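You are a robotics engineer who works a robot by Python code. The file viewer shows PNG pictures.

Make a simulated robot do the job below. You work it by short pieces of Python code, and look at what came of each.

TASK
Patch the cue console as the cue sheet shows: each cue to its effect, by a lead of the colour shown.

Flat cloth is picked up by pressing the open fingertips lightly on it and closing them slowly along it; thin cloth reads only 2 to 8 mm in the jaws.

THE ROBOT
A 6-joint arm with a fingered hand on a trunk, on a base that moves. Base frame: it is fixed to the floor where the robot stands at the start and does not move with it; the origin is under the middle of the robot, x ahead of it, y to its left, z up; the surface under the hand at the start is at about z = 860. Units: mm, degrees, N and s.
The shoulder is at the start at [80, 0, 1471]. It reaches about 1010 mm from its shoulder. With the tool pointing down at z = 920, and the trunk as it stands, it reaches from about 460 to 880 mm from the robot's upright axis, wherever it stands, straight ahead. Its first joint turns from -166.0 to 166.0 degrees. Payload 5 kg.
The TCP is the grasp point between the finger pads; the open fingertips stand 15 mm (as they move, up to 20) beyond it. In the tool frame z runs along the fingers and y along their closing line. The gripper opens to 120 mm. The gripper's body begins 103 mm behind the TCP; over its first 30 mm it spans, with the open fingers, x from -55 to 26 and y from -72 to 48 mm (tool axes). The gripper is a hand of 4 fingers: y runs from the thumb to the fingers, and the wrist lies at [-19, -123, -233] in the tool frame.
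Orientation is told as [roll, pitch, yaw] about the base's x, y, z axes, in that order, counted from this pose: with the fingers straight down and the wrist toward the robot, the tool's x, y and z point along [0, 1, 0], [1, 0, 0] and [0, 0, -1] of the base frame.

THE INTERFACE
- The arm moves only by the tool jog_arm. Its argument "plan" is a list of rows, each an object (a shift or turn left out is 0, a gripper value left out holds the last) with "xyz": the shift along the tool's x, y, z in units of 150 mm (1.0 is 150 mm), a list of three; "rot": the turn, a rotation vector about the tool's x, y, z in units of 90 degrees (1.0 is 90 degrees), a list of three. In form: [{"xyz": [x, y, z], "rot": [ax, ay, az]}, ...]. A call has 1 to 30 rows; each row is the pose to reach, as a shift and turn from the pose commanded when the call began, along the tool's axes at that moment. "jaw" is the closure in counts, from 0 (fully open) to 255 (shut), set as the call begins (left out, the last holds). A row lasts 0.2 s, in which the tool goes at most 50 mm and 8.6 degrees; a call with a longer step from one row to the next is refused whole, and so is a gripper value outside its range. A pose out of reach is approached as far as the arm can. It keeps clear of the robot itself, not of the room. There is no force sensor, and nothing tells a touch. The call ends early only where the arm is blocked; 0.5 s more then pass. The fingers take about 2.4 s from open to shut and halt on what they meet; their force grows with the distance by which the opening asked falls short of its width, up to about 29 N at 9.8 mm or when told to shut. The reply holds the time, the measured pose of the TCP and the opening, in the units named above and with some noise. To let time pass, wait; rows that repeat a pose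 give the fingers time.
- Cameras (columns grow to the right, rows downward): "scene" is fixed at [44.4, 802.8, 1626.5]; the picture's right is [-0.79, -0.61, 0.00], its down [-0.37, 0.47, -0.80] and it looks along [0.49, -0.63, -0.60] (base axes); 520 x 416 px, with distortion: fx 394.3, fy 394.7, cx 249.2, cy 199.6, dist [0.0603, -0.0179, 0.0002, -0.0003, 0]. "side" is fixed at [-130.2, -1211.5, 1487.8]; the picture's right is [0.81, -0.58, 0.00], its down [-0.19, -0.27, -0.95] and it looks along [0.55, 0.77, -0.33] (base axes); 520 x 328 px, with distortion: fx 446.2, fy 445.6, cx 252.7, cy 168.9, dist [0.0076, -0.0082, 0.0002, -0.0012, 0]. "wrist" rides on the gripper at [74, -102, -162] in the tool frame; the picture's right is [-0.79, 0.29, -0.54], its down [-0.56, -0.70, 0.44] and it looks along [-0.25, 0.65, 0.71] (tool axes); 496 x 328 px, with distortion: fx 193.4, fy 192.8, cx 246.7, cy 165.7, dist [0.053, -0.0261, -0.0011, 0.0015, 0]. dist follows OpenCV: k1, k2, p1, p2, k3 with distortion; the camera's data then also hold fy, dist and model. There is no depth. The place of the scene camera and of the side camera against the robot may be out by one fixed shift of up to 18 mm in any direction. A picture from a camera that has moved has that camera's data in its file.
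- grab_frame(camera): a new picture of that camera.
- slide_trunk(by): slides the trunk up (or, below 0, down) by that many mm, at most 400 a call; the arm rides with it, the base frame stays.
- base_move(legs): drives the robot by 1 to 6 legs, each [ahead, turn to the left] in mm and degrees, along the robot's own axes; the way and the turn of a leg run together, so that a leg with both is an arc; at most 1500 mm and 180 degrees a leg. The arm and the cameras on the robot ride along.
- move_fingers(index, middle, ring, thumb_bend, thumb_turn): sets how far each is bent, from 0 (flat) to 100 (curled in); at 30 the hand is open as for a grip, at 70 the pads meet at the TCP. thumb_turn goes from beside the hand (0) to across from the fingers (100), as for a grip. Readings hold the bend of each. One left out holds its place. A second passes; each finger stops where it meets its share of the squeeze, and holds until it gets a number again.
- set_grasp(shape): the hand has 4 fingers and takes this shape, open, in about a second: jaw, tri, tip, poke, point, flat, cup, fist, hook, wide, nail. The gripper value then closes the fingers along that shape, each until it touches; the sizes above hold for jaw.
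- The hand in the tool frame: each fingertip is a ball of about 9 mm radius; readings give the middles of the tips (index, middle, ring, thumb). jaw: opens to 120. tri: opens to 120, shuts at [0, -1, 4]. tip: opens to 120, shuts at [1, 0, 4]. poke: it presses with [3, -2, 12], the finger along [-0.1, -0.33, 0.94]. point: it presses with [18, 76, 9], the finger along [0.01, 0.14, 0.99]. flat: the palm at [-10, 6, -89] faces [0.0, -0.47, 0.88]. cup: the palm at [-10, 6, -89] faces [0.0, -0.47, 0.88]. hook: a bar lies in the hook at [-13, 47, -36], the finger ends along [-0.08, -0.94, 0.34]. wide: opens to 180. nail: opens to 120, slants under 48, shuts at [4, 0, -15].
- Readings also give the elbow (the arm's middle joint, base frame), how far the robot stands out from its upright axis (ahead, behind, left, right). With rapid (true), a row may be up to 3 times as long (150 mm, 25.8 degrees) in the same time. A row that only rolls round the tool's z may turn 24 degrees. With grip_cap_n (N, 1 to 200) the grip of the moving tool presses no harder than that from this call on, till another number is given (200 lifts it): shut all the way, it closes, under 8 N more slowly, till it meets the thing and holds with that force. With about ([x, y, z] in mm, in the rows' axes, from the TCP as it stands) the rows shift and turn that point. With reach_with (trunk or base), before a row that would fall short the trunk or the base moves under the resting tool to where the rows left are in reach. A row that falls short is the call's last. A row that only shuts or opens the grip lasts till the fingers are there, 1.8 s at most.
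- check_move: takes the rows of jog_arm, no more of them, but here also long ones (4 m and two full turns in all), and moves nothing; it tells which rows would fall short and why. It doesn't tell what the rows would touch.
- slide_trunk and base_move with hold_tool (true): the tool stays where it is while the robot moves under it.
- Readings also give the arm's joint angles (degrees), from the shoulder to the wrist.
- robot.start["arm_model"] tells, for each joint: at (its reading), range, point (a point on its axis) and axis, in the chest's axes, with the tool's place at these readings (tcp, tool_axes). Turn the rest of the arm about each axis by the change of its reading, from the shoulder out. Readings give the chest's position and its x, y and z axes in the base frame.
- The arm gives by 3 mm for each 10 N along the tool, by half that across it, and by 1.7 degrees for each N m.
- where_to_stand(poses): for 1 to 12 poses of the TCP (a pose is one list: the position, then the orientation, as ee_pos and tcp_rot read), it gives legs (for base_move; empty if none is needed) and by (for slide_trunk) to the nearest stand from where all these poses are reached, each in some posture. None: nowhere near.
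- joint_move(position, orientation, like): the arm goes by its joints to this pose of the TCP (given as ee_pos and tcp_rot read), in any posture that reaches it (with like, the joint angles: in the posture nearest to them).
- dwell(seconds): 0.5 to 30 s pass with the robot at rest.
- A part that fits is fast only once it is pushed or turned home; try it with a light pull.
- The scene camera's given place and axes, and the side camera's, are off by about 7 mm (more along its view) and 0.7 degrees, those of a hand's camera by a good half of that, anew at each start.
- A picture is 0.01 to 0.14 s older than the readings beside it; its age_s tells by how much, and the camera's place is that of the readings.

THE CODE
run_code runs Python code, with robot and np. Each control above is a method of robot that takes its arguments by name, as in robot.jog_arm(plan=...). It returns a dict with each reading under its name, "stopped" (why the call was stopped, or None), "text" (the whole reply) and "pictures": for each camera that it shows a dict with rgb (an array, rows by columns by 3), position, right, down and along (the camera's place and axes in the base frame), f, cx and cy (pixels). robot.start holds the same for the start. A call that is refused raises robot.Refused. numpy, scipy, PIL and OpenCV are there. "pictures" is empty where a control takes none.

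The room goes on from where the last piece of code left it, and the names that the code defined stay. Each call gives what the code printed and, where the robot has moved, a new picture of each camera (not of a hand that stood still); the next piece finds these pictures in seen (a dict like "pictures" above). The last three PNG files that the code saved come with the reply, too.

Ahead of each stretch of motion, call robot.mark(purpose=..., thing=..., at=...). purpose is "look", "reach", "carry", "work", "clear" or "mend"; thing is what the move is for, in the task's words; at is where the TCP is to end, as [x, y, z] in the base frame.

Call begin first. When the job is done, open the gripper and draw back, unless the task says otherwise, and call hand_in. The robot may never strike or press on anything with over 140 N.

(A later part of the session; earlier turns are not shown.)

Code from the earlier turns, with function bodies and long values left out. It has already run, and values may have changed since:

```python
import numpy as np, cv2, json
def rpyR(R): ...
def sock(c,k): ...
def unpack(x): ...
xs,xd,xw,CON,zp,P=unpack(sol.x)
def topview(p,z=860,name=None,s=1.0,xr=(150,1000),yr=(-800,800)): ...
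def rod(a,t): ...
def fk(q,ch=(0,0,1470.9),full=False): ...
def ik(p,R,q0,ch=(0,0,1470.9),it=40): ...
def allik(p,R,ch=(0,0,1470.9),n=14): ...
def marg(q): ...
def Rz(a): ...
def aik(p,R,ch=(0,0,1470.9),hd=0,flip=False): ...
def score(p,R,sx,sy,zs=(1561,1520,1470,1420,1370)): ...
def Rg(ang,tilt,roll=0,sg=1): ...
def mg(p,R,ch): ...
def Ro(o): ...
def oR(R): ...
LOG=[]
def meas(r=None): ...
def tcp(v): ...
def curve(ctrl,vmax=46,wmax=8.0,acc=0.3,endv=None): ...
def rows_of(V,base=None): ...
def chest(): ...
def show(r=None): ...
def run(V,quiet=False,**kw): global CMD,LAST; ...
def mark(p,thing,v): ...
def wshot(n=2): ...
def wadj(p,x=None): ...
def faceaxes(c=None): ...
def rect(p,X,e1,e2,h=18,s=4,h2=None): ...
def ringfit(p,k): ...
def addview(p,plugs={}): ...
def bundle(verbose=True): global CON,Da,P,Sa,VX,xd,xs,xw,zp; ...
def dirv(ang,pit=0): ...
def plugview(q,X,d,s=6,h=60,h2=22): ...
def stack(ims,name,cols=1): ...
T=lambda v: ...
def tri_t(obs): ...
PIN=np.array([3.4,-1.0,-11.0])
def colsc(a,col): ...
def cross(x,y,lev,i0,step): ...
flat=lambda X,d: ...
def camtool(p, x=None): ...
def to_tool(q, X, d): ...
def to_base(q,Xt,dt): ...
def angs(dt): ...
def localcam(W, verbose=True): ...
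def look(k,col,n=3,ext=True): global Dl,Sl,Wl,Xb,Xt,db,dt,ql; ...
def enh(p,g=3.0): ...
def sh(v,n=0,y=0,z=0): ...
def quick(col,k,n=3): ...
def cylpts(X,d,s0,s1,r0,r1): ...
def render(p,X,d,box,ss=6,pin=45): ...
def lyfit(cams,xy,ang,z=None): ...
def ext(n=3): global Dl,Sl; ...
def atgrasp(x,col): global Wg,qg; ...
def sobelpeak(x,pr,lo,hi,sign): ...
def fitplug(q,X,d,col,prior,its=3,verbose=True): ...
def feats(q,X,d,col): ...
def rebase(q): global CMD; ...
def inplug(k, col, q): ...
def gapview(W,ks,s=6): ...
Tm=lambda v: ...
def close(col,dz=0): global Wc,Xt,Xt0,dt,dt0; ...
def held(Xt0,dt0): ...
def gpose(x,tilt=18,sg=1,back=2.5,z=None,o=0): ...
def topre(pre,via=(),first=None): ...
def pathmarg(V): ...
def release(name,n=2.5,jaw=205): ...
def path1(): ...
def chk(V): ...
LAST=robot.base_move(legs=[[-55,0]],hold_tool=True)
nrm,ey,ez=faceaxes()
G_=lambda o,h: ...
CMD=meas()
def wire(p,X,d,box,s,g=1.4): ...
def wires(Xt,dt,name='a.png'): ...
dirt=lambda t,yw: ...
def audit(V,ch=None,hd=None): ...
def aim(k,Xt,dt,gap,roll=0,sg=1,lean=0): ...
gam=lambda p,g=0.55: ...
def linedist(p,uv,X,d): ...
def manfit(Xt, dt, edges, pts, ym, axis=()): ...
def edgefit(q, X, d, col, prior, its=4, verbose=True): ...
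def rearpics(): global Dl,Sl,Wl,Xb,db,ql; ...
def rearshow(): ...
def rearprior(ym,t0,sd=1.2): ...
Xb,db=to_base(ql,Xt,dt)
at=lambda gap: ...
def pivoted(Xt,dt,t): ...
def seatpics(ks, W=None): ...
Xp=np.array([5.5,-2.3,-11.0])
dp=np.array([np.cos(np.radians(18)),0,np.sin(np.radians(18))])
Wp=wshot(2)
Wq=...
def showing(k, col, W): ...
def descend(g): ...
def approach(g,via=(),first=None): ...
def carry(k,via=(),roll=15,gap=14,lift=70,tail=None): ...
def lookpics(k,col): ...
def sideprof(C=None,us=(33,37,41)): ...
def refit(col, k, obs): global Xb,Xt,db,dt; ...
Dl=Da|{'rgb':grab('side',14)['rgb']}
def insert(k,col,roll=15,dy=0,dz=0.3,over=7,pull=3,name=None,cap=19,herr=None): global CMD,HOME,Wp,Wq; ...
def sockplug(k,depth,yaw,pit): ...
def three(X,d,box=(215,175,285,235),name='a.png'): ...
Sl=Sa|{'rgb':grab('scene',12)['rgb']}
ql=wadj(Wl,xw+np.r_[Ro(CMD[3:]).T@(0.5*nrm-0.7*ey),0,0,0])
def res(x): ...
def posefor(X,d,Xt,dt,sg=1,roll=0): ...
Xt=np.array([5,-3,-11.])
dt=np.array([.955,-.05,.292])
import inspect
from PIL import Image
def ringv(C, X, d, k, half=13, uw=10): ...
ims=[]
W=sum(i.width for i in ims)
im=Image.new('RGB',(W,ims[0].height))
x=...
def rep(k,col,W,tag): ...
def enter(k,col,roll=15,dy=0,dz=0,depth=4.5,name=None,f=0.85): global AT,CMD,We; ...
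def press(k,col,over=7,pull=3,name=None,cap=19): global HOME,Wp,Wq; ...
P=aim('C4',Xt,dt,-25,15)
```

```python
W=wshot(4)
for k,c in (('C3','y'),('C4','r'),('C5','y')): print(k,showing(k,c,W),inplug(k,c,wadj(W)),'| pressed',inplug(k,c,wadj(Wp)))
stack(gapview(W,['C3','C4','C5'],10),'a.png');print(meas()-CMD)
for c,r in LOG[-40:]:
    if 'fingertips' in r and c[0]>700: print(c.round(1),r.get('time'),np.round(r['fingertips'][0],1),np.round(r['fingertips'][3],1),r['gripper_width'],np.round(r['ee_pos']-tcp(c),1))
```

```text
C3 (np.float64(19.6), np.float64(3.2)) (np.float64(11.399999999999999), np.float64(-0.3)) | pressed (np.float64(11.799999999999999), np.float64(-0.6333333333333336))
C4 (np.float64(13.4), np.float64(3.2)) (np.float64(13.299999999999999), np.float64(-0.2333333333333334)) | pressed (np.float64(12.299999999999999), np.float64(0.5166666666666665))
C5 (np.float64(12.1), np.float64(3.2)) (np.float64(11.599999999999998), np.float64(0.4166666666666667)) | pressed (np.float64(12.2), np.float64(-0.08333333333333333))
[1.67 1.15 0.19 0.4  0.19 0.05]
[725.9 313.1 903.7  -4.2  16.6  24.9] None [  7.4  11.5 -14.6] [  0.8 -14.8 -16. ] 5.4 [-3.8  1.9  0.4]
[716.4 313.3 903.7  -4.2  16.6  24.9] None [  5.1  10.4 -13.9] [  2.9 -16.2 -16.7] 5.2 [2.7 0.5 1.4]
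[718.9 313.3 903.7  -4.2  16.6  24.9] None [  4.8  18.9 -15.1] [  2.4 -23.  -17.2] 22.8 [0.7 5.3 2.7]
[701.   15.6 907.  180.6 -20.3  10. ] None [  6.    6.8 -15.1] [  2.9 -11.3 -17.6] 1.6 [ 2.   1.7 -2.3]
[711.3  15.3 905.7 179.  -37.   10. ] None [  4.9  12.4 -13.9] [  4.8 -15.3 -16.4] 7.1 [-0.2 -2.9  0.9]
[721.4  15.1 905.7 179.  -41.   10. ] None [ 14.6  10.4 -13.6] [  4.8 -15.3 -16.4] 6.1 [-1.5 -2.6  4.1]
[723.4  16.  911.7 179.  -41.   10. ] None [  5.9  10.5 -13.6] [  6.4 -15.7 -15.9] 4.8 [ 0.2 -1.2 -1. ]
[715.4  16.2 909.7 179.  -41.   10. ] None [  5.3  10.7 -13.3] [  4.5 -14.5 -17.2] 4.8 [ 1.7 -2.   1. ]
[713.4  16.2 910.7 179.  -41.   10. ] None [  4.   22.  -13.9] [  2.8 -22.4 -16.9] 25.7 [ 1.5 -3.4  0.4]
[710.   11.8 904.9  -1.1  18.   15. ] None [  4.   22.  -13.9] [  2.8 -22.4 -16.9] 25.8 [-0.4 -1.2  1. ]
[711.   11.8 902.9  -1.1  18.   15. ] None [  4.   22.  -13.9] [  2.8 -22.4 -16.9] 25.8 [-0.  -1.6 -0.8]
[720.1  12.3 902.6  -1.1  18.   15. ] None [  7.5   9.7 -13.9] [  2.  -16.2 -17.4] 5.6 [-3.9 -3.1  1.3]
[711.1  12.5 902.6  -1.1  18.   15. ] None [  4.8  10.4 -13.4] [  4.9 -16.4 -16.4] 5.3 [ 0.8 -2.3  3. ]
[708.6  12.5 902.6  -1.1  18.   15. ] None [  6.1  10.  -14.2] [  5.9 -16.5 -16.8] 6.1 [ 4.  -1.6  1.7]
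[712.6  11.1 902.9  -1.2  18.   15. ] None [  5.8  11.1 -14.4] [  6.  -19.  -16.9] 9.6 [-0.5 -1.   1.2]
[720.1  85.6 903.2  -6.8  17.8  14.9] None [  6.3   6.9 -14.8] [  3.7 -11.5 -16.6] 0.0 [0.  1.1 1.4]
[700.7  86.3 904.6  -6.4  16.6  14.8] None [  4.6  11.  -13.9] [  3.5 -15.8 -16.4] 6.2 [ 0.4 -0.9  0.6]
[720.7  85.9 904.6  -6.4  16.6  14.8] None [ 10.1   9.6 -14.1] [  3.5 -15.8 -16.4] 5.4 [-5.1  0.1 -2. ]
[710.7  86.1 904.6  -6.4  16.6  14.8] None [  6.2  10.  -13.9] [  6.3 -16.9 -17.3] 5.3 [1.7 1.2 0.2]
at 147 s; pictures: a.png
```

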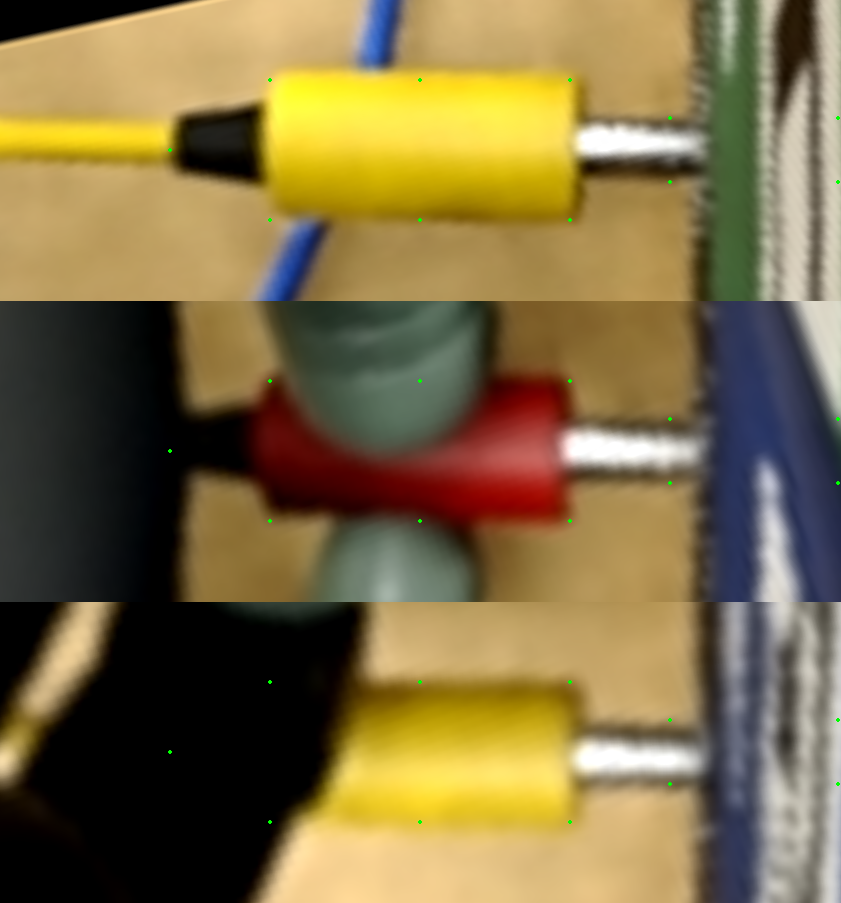

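```python
b=sh(CMD,-2);mark('work','light pull on the red plug in CUE 4',b);run([b])
W=wshot(4);rep('C4','r',W,'pulled')
for k,c in (('C3','y'),('C4','r'),('C5','y')): print(k,showing(k,c,W),inplug(k,c,wadj(W)))
stack(gapview(W,['C3','C4','C5'],10),'a.png')
```

```text
t 147.2 stop None pose [712.   85.7 905.1  -6.   16.8  14.9] err [ 3.3 -0.4  0.5  0.4  0.2  0.1] w 4.8 tips [6.2, 10.0, -13.9] [6.3, -16.9, -17.3] chz 1470.3
  pulled slip -0.2 side [-0.4 -0.5 -0.4] pin [-0.3 -0.1  0. ] showing 14.0 (hc 4) abs 14.4 load [ 2.6 -0.1 -1.3] w 4.8
C3 (np.float64(22.3), np.float64(4.5)) (np.float64(11.899999999999999), np.float64(-0.4833333333333334))
C4 (np.float64(14.0), np.float64(4.5)) (np.float64(14.399999999999999), np.float64(-0.7666666666666666))
C5 (np.float64(12.3), np.float64(4.5)) (np.float64(12.299999999999999), np.float64(-0.4000000000000001))
at 147 s; pictures: scene, wrist, side, a.png
```

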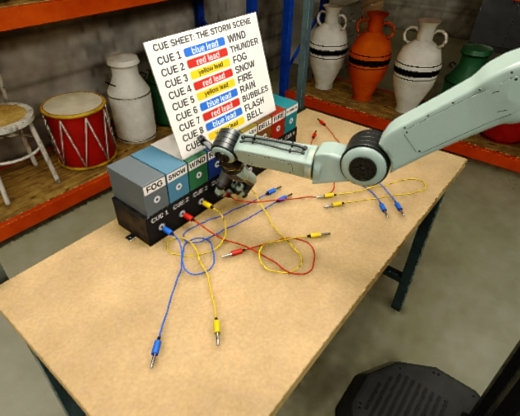

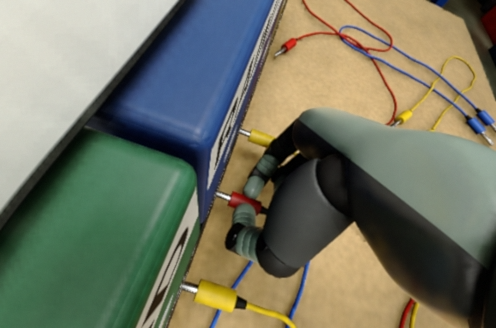

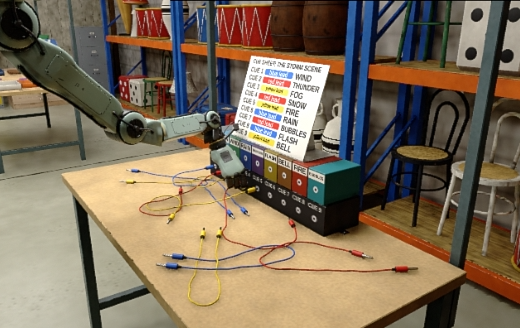

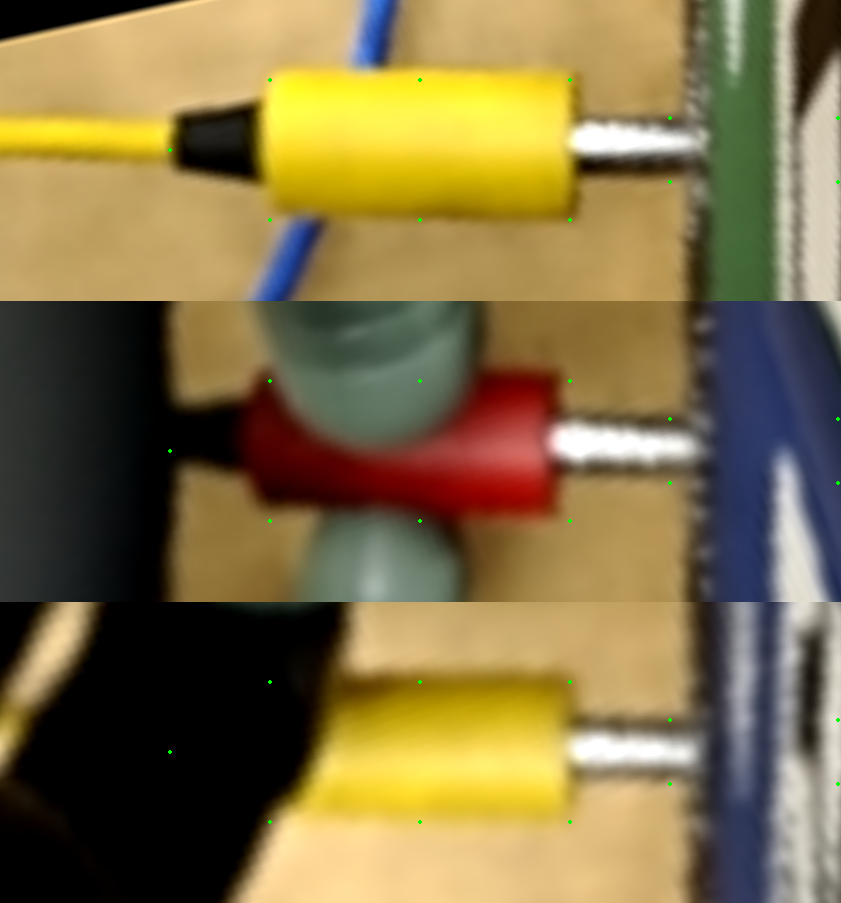

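```python
def meanerr(n=6):
    E=[]
    for i in range(n):
        r=robot.grab_frame(camera='wrist');E.append(np.array(r['ee_pos']))
    return np.mean(E,0).round(1),np.std(E,0).round(2)
print(meanerr(),tcp(CMD))
b=sh(CMD,4.5);mark('work','press the red plug home in CUE 4',b);run([b])
W=wshot(4);rep('C4','r',W,'eased')
for k,c in (('C3','y'),('C4','r'),('C5','y')): print(k,showing(k,c,W),inplug(k,c,wadj(W)))
print(meanerr(),tcp(CMD))
stack(gapview(W,['C3','C4','C5'],10),'a.png')
```

```text
Traceback (most recent call last):
  File "code102", line 6, in <module>
    print(meanerr(),tcp(CMD))
          ~~~~~~~^^
  File "code102", line 4, in meanerr
    r=robot.grab_frame(camera='wrist');E.append(np.array(r['ee_pos']))
                                                         ~^^^^^^^^^^
KeyError: 'ee_pos'
at 147 s; pictures: none, as the robot has not moved
```

```python
b=sh(CMD,4.5);mark('work','press the red plug home in CUE 4',b);run([b])
W=wshot(4);rep('C4','r',W,'eased')
for k,c in (('C3','y'),('C4','r'),('C5','y')): print(k,showing(k,c,W),inplug(k,c,wadj(W)))
stack(gapview(W,['C3','C4','C5'],10),'a.png')
```

```text
t 147.7 stop None pose [712.   86.6 904.   -6.   16.7  14.9] err [-1.2  0.6 -0.6  0.4  0.1  0.1] w 4.9 tips [6.2, 10.0, -13.9] [5.1, -17.3, -16.1] chz 1471.3
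  eased slip -0.7 side [-0.4 -0.5 -0.4] pin [-0.3 -0.2  0.1] showing 13.8 (hc 3) abs 13.2 load [-0.1 -0.   0.4] w 4.9
C3 (np.float64(19.9), np.float64(2.6)) (np.float64(11.0), np.float64(-1.0500000000000003))
C4 (np.float64(13.8), np.float64(2.6)) (np.float64(13.2), np.float64(-0.4166666666666667))
C5 (np.float64(12.2), np.float64(2.6)) (np.float64(11.2), np.float64(0.5333333333333333))
at 148 s; pictures: scene, wrist, side, a.png
```

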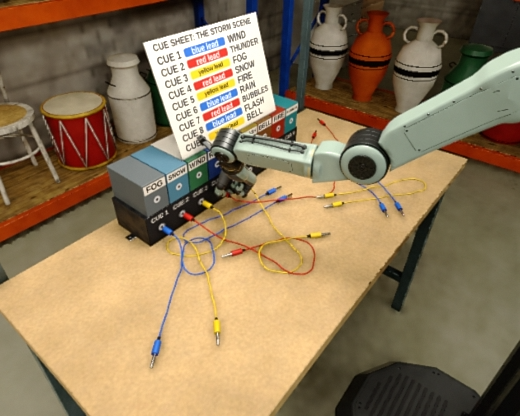

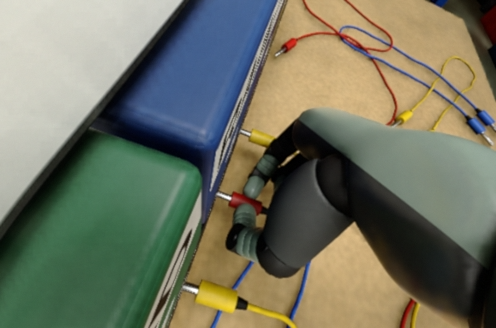

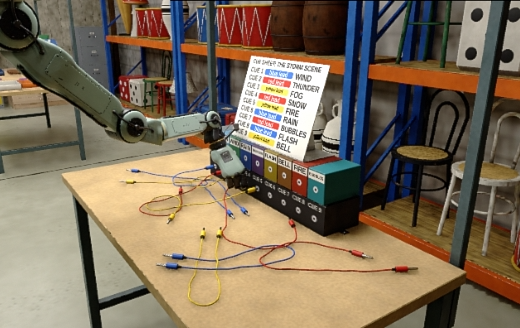

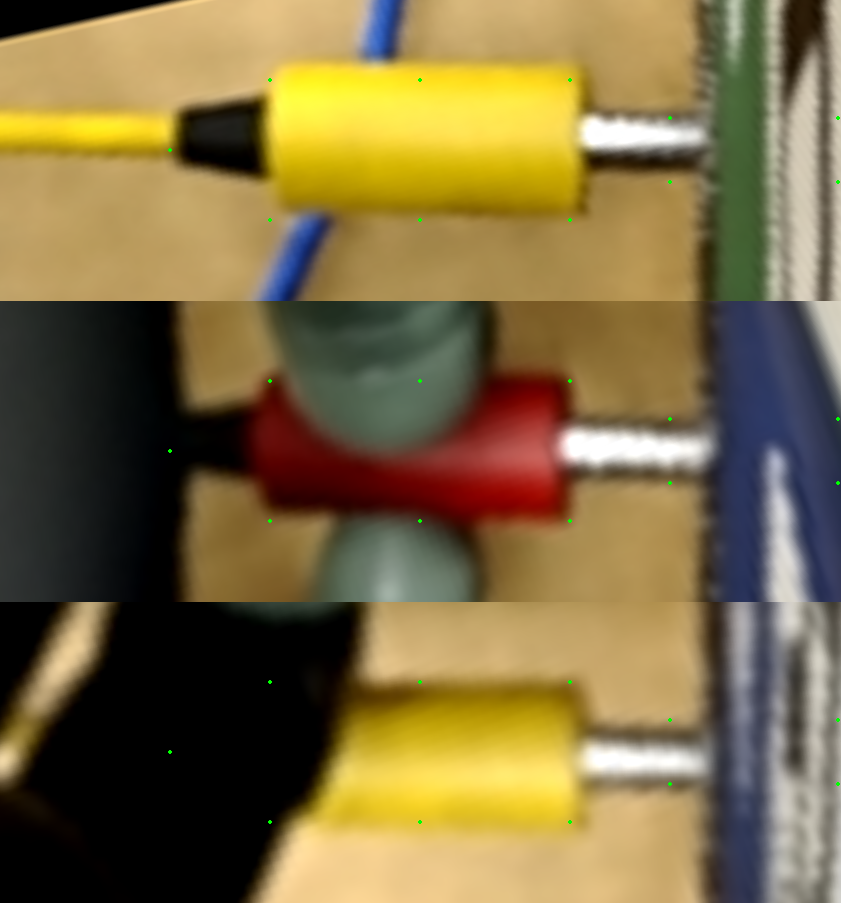

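```python
mark('work','press the red plug home in CUE 4',AT(-17.5))
run([sh(AT(g_),0,0,z_) for g_,z_ in ((-20,0.2),(-23,0.6),(-25.2,0.9),(-26.5,1.0))],grip_cap_n=19)
W=wshot(4);rep('C4','r',W,'pressed')
for k,c in (('C3','y'),('C4','r'),('C5','y')): print(k,showing(k,c,W),inplug(k,c,wadj(W)))
stack(gapview(W,['C3','C4','C5'],10),'a.png')
```

```text
t 148.5 stop None pose [716.9  85.8 903.9  -6.1  16.6  14.8] err [-5.8  0.  -1.7  0.3 -0.  -0. ] w 4.9 tips [6.2, 10.0, -13.9] [3.5, -16.4, -16.2] chz 1470.5
  pressed slip -2.7 side [-0.2 -0.1  0. ] pin  showing 12.2 (hc -1) abs 11.9 load [-6.4  0.3 -0.6] w 4.9
C3 (np.float64(17.3), np.float64(-0.9)) (np.float64(11.899999999999999), np.float64(-1.4166666666666663))
C4 (np.float64(12.2), np.float64(-0.9)) (np.float64(11.899999999999999), np.float64(-0.18333333333333326))
C5 (np.float64(23.4), np.float64(-0.9)) (np.float64(8.099999999999998), np.float64(-0.02499999999999991))
at 149 s; pictures: scene, wrist, side, a.png
```

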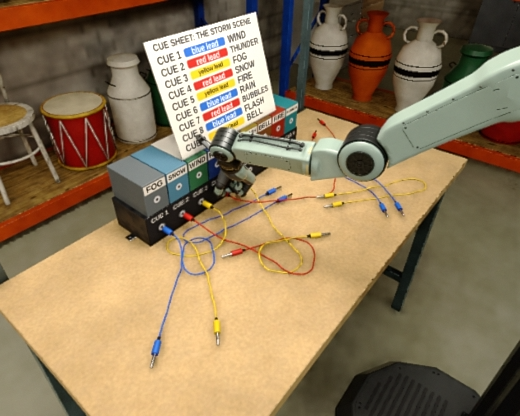

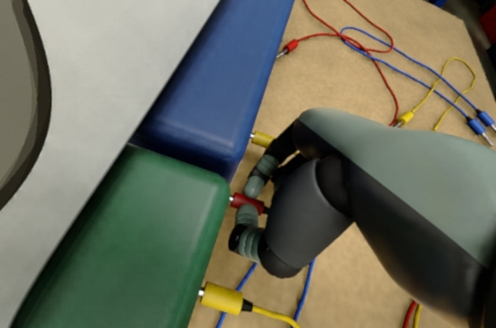

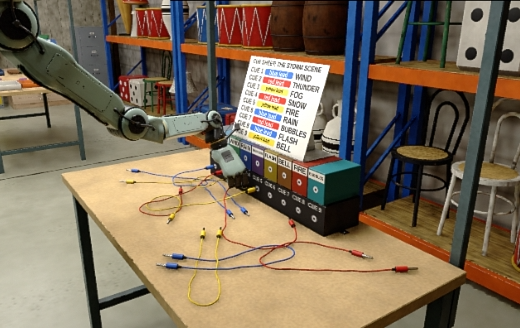

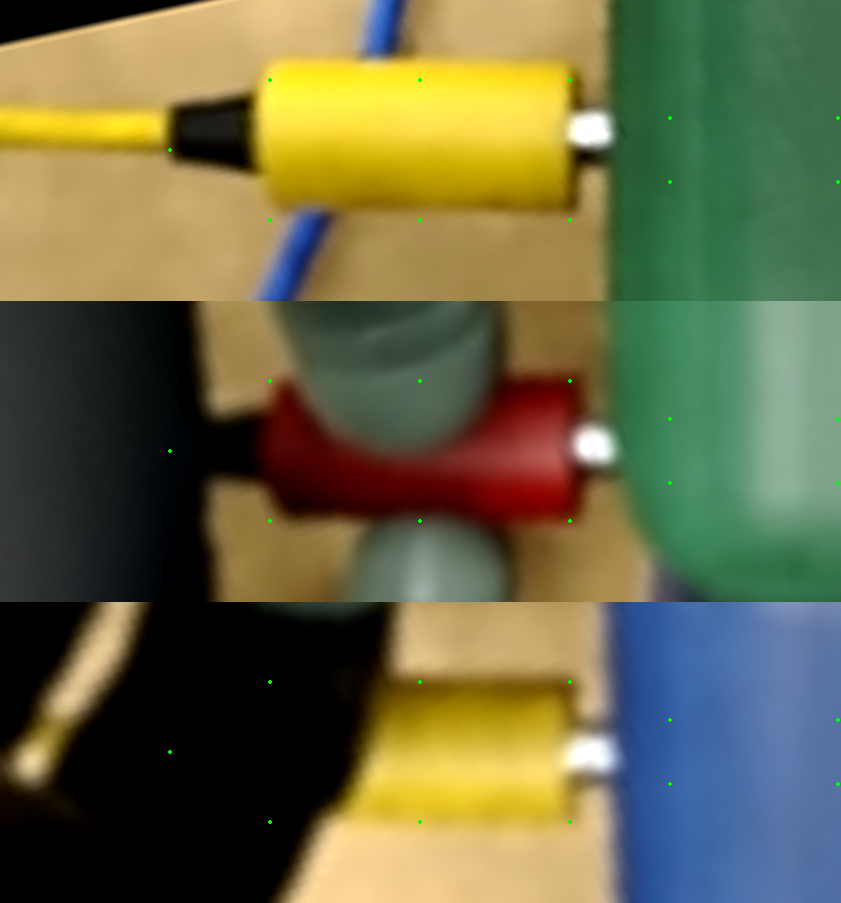

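```python
b=AT(-14.7);mark('work','light pull on the red plug in CUE 4',b)
run([AT(-20),b],grip_cap_n=12)
W=wshot(4);rep('C4','r',W,'pulled')
for k,c in (('C3','y'),('C4','r'),('C5','y')): print(k,showing(k,c,W),inplug(k,c,wadj(W)))
stack(gapview(W,['C3','C4','C5'],10),'a.png')
```

```text
t 149.4 stop None pose [714.9  86.9 905.8  -5.9  16.9  14.9] err [3.9 0.9 1.2 0.5 0.3 0.1] w 4.8 tips [4.8, 10.2, -13.6] [4.6, -16.7, -16.5] chz 1471.2
  pulled slip -0.6 side [-0.3 -0.3 -0.4] pin [-0.3 -0.1  0.1] showing 21.0 (hc 2) abs 12.1 load [3.2 0.3 1.2] w 4.8
C3 (np.float64(20.3), np.float64(2.1)) (np.float64(11.7), np.float64(-1.3))
C4 (np.float64(21.0), np.float64(2.1)) (np.float64(12.1), np.float64(-0.38333333333333314))
C5 (np.float64(12.1), np.float64(2.1)) (np.float64(12.1), np.float64(0.5499999999999999))
at 149 s; pictures: scene, wrist, side, a.png
```

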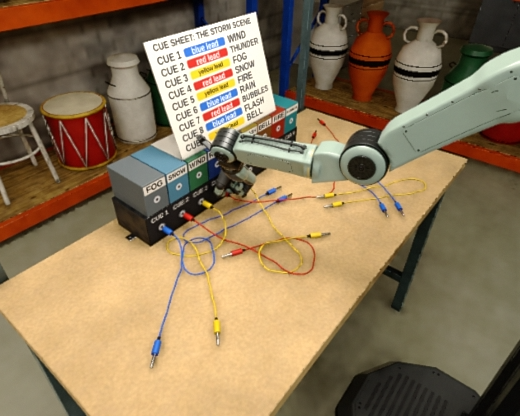

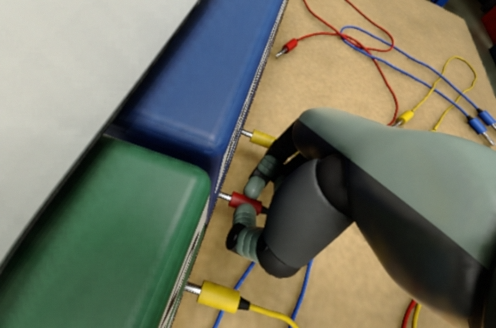

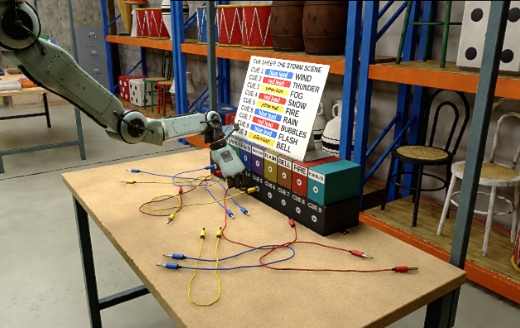

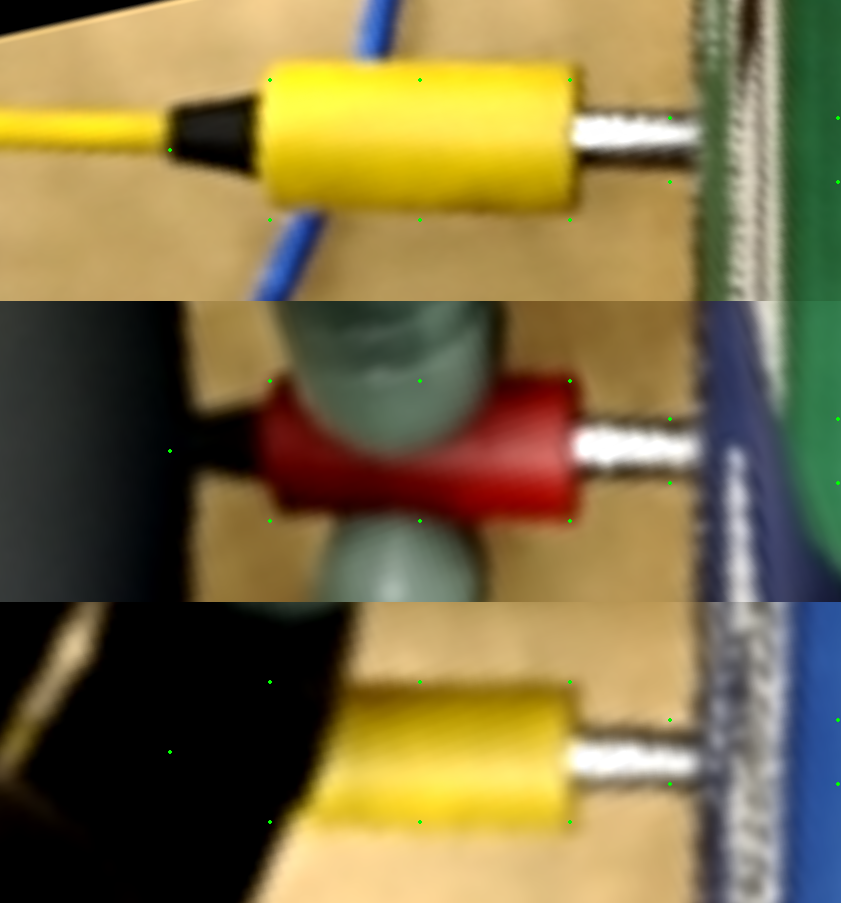

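```python
ext(6) if 'n' in ext.__code__.co_varnames else ext()
topview(Sl,zp-4,'a.png',1.5,(230,800),(-350,620))
topview(Dl,zp-4,'b.png',1.5,(230,900),(-700,250))
Image.fromarray(np.clip(Sl['rgb'][120:380,100:460],0,255).astype(np.uint8)).resize((1440,1040),Image.BICUBIC).save('c.png')
```

```text
at 149 s; pictures: a.png, b.png, c.png
```

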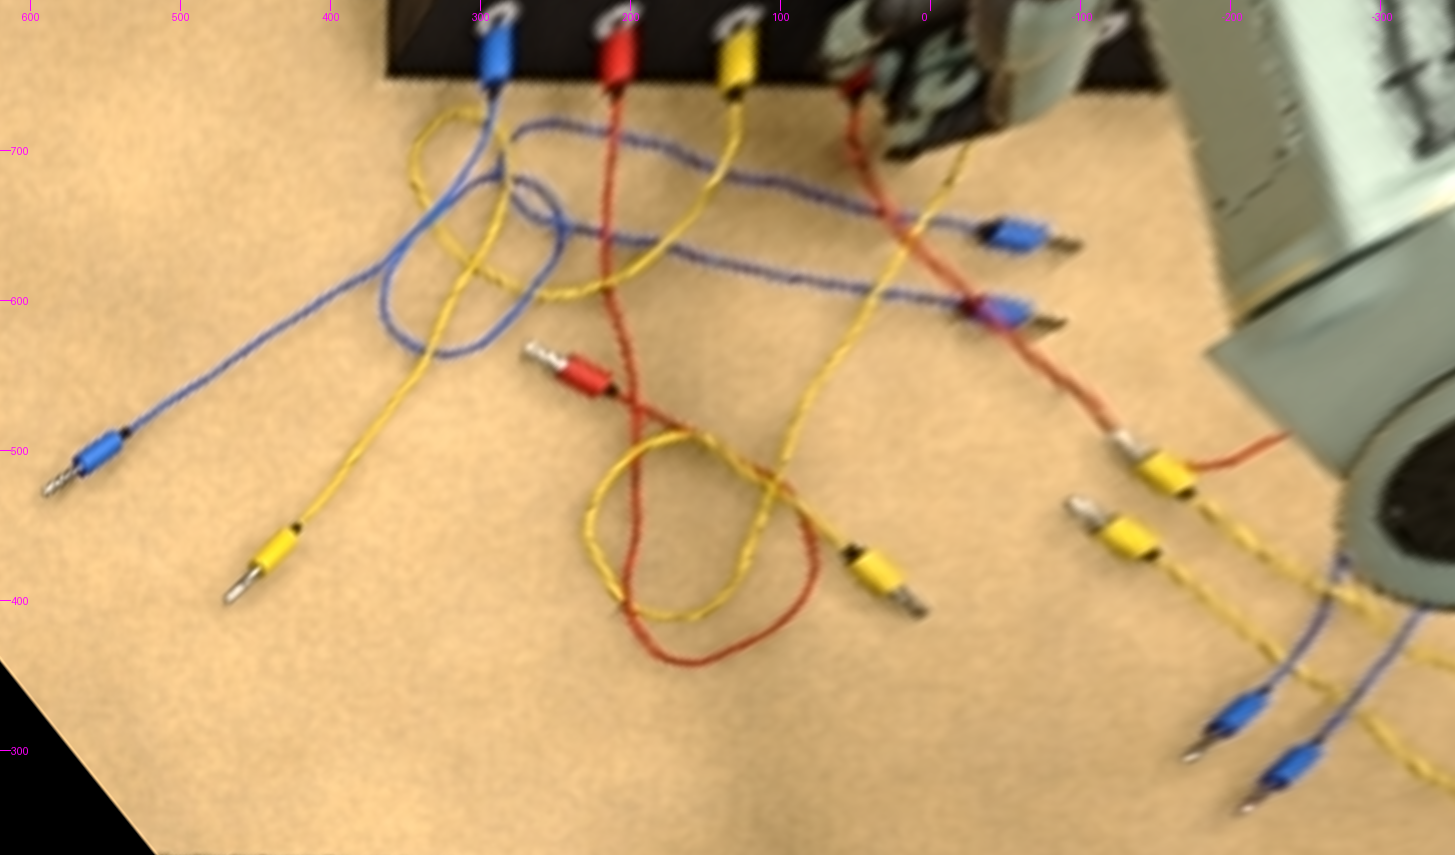

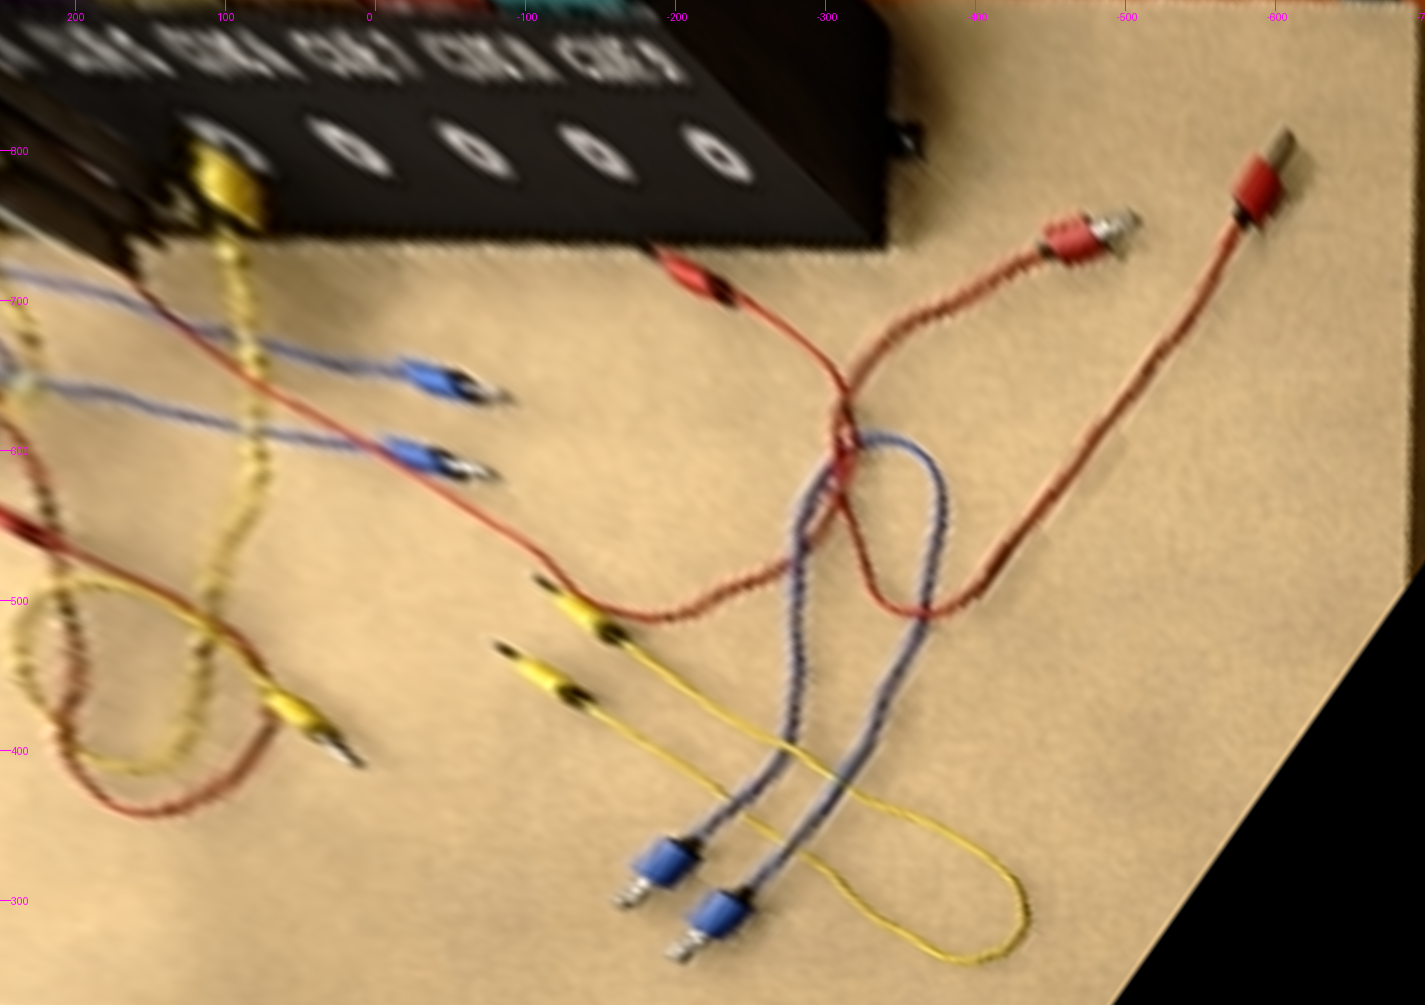

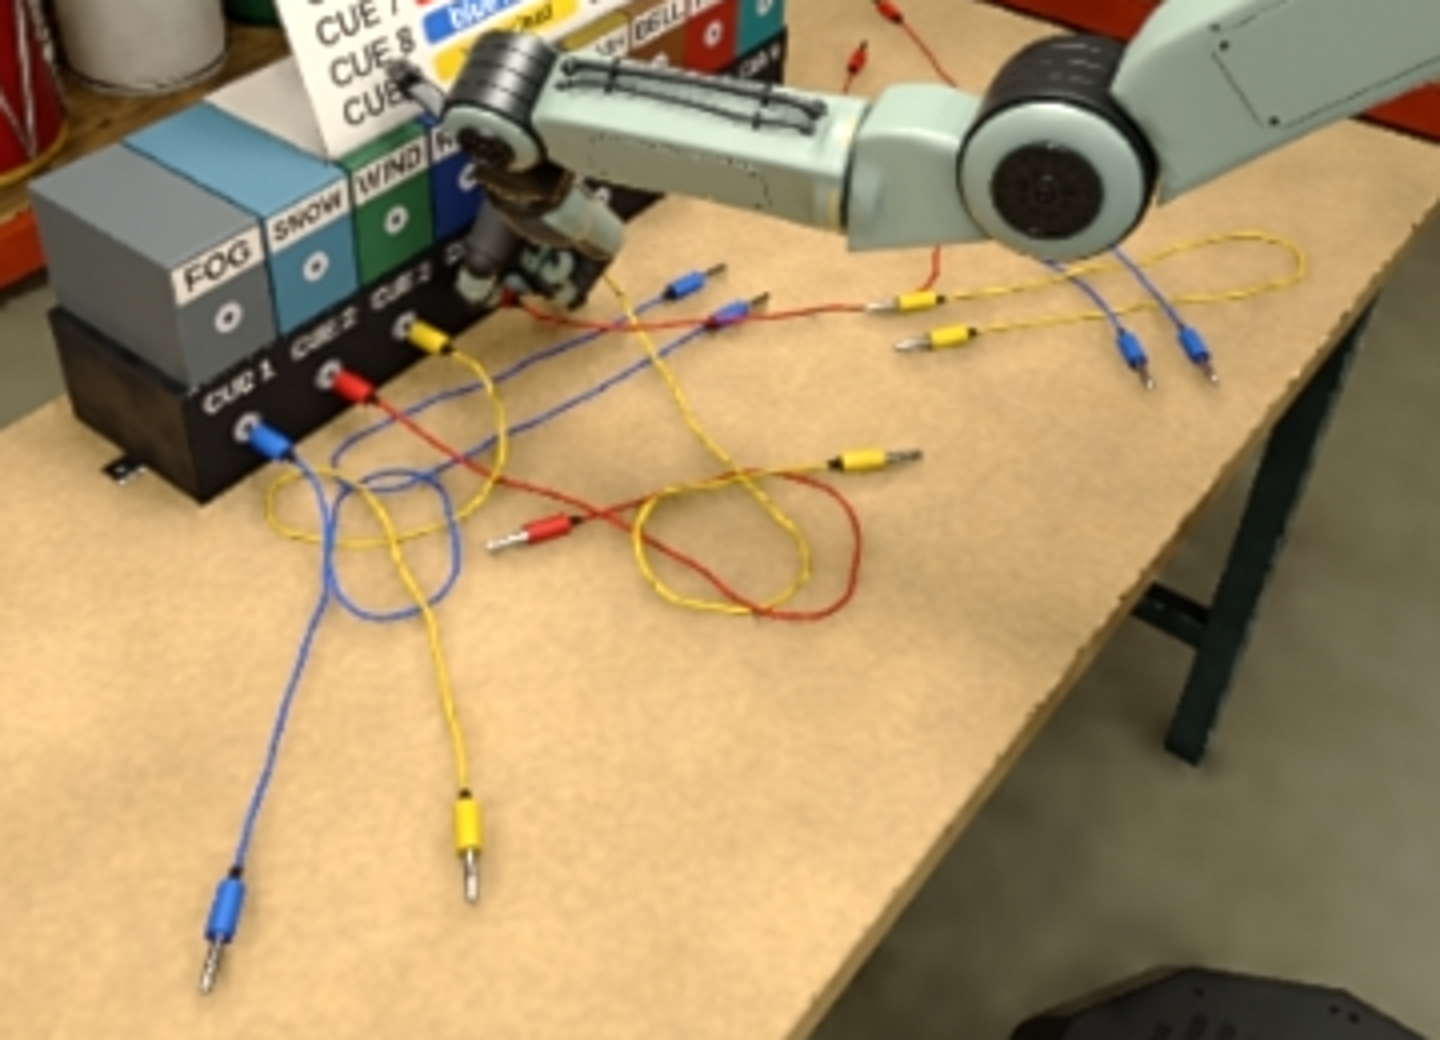

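```python
b2=lyfit([Sl,Dl],(590,-40),-102);b1=lyfit([Sl,Dl],(642,-50),-100);print(b2,b1)
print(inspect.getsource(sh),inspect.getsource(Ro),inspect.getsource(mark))
for t in (8,18):
    g=gpose(b2,t,-1,back=0,o=-3);print(g,audit([g]))
    for hd in (0,20,35):
        print('  lay',hd,audit([gpose([585,-140,hd],t,-1)]))
for x in (560,590,620):
    for hd in (10,-20,-35,-45,-55,-65,-75):
        print(x,hd,audit([gpose([x,-140,hd],18,1)]))
P=aim('E4',Xp,dp,-26,15);print(P,audit([P]))
```

```text
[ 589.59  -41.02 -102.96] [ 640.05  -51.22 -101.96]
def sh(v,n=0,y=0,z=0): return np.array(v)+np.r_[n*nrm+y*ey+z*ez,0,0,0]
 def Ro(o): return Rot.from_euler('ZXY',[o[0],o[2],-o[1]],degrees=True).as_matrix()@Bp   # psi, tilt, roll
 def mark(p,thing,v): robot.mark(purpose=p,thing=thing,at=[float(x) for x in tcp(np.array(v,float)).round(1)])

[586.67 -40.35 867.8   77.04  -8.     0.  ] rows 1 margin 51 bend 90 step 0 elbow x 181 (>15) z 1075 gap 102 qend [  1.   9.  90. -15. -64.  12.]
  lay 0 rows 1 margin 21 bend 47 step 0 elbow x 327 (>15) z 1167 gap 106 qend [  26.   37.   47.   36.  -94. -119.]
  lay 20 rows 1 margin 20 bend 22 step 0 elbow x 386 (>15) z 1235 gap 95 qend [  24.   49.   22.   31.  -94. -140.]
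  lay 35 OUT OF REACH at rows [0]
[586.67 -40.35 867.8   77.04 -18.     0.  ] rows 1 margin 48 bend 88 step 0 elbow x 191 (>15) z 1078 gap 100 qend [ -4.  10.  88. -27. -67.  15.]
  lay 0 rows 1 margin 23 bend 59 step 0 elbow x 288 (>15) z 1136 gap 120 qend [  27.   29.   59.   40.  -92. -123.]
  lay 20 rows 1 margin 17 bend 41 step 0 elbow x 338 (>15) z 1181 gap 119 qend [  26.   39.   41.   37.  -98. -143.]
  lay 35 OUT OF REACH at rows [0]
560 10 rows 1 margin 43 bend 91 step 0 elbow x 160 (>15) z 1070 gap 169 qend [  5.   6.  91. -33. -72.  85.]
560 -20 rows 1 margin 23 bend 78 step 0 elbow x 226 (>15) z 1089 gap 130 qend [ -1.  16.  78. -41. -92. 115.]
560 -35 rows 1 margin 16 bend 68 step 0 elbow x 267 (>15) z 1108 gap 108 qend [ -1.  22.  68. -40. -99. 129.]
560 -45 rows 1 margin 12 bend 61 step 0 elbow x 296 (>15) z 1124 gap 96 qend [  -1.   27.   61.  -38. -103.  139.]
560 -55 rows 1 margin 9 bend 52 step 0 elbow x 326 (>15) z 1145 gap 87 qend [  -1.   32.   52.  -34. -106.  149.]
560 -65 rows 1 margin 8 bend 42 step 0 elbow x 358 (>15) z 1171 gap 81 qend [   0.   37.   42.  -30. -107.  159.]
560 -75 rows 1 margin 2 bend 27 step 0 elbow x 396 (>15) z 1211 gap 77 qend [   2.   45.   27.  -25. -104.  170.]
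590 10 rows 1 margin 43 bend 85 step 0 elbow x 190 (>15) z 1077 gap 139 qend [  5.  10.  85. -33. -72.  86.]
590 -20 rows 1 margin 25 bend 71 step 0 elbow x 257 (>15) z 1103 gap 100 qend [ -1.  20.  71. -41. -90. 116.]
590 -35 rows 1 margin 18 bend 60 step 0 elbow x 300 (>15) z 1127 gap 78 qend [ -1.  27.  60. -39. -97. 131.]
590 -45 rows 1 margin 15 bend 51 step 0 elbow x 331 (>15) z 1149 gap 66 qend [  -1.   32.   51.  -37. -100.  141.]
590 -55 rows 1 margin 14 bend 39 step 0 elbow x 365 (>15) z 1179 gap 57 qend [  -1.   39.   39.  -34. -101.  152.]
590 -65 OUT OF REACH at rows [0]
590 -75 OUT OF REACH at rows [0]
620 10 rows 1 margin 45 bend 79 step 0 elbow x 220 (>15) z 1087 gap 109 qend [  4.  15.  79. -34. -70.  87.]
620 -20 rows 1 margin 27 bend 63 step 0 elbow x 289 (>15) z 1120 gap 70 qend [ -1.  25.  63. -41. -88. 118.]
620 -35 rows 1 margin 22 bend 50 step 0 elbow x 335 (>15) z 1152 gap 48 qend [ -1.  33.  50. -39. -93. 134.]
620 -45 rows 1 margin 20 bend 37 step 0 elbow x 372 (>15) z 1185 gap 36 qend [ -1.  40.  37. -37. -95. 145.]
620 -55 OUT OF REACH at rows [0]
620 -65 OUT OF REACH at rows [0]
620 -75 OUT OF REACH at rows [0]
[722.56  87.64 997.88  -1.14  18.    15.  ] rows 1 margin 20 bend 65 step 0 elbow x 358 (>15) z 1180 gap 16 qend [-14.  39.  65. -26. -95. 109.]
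at 149 s; pictures: none, as the robot has not moved
```

```python
g=gpose(b2,14,-1,back=-2,o=-2.5);u=dirv(b2[2]);pre=g+np.r_[18*u[:2],22,0,0,0]
c0=sh(CMD,3)
V=curve([c0,sh(c0,-22,0,22),sh(c0,-70,0,62),np.r_[610,10,965,45,0,5],pre+[0,0,55,0,0,0],pre+[0,0,22,0,0,0],pre]);print(audit(V))
release('red plug in CUE 4',3,jaw=207)
mark('reach','blue plug for RAIN',g);run(V)
Wg=wshot(3);Image.fromarray(np.clip(Wg['rgb'],0,255).astype(np.uint8)).resize((1488,984),Image.LANCZOS).save('a.png')
topview(wadj(Wg),zp,'b.png',4,(520,700),(-130,60))
```

```text
rows 16 margin 16 bend 55 step 12 elbow x 184 (>15) z 1076 gap 37 qend [  0.   9.  93. -20. -69.  10.]
t 153.9 stop None pose [583.2 -60.5 888.1  77.4 -14.1   0. ] err [ 0.6 -0.6 -1.7  0.4 -0.1  0. ] w 23.4 tips [3.8, 21.3, -13.6] [3.3, -22.0, -16.7] chz 1470.3
at 154 s; pictures: scene, wrist, side, a.png, b.png
```

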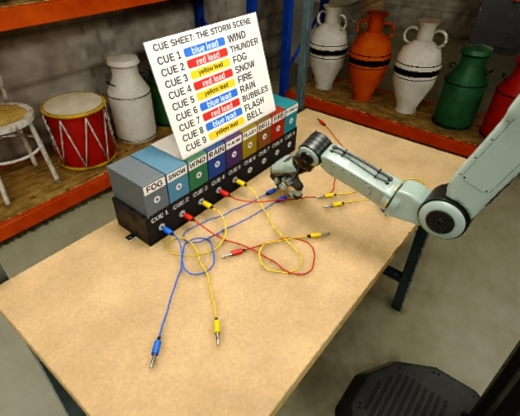

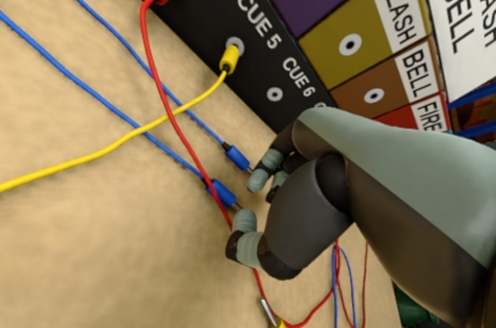

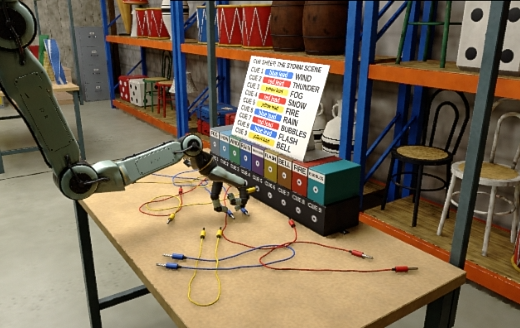

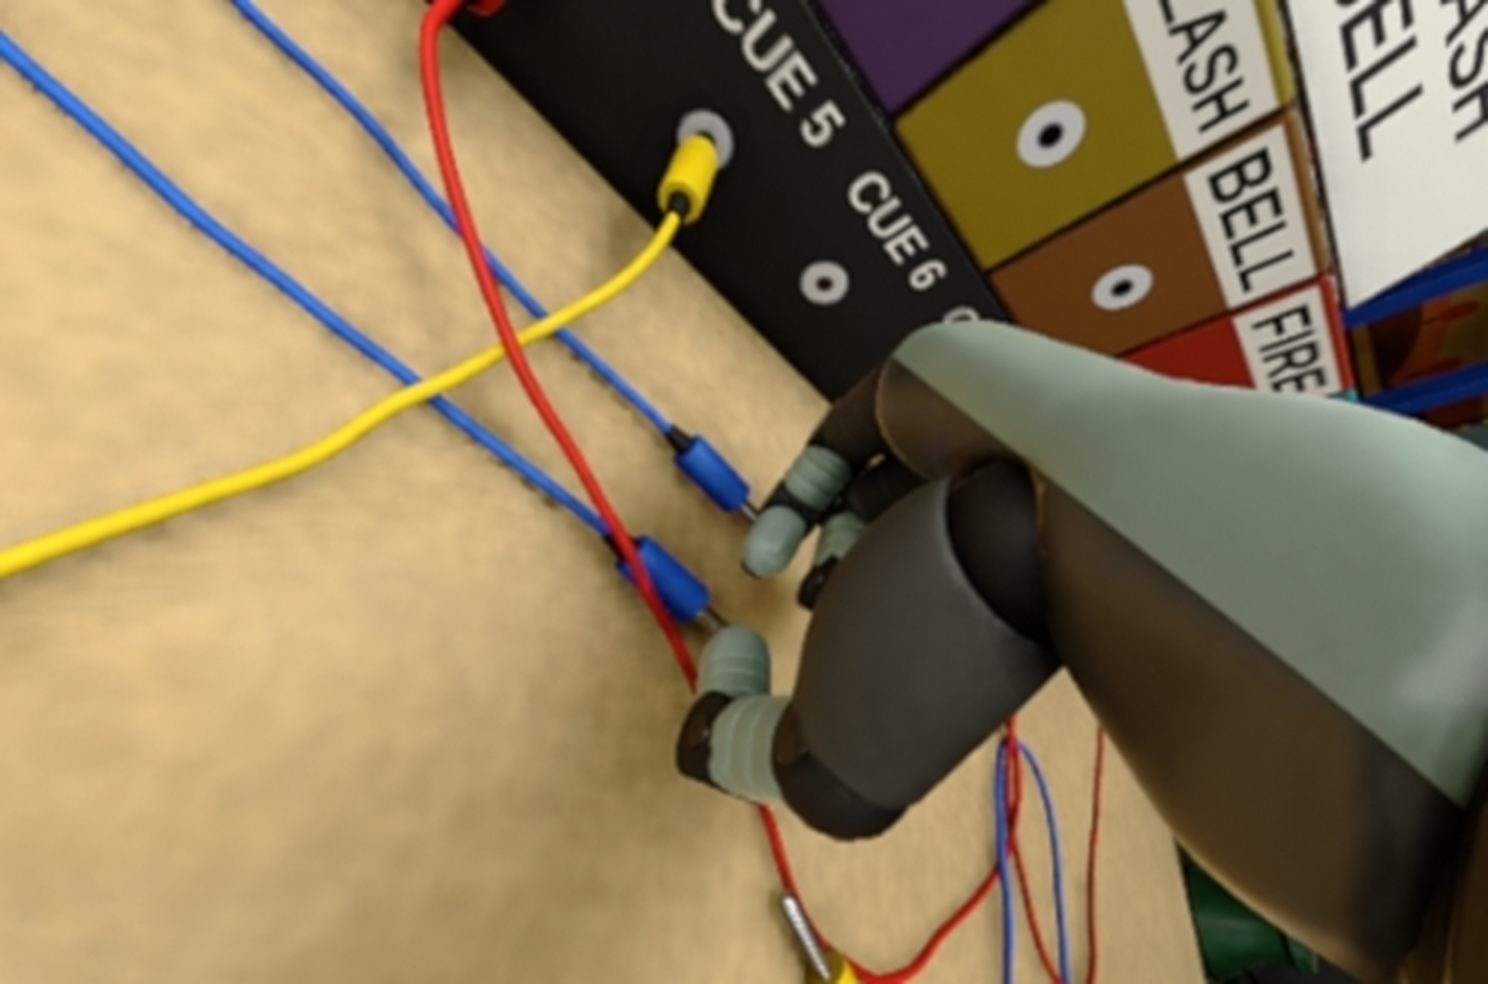

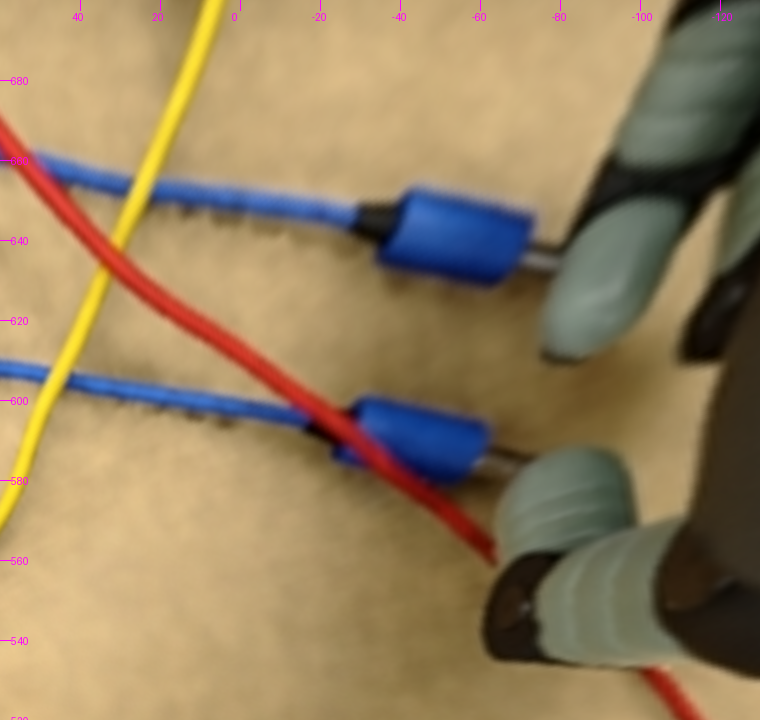

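```python
b2=np.array([589.8,-41.6,-103]);g=gpose(b2,14,-1,back=-1,o=-1.5,z=867.5);u=np.r_[dirv(b2[2])[:2],0,0,0,0];Z=np.array([0,0,1.,0,0,0]);Yt=np.r_[Ro(g[3:])[:,1],0,0,0]
V=[g+27*u+15*Z+1.5*Yt,g+33*u+7*Z+3*Yt,g+30*u+2*Z+3*Yt,g+20*u+1*Z+2*Yt,g+9*u+0.6*Z+1*Yt,g+2*u+0.2*Z,g]
mark('reach','blue plug for RAIN',g);run(V)
Wg=wshot(3);Image.fromarray(np.clip(Wg['rgb'][100:300,150:400],0,255).astype(np.uint8)).resize((1250,1000),Image.LANCZOS).save('a.png')
topview(wadj(Wg),zp,'b.png',4,(520,700),(-130,60))
```

```text
t 155.6 stop None pose [589.8 -41.2 867.6  77.3 -14.1  -0.1] err [ 1.7  1.   0.1  0.3 -0.1 -0.1] w 23.4 tips [4.5, 20.8, -15.5] [3.3, -22.0, -16.7] chz 1470.3
at 156 s; pictures: scene, wrist, side, a.png, b.png
```

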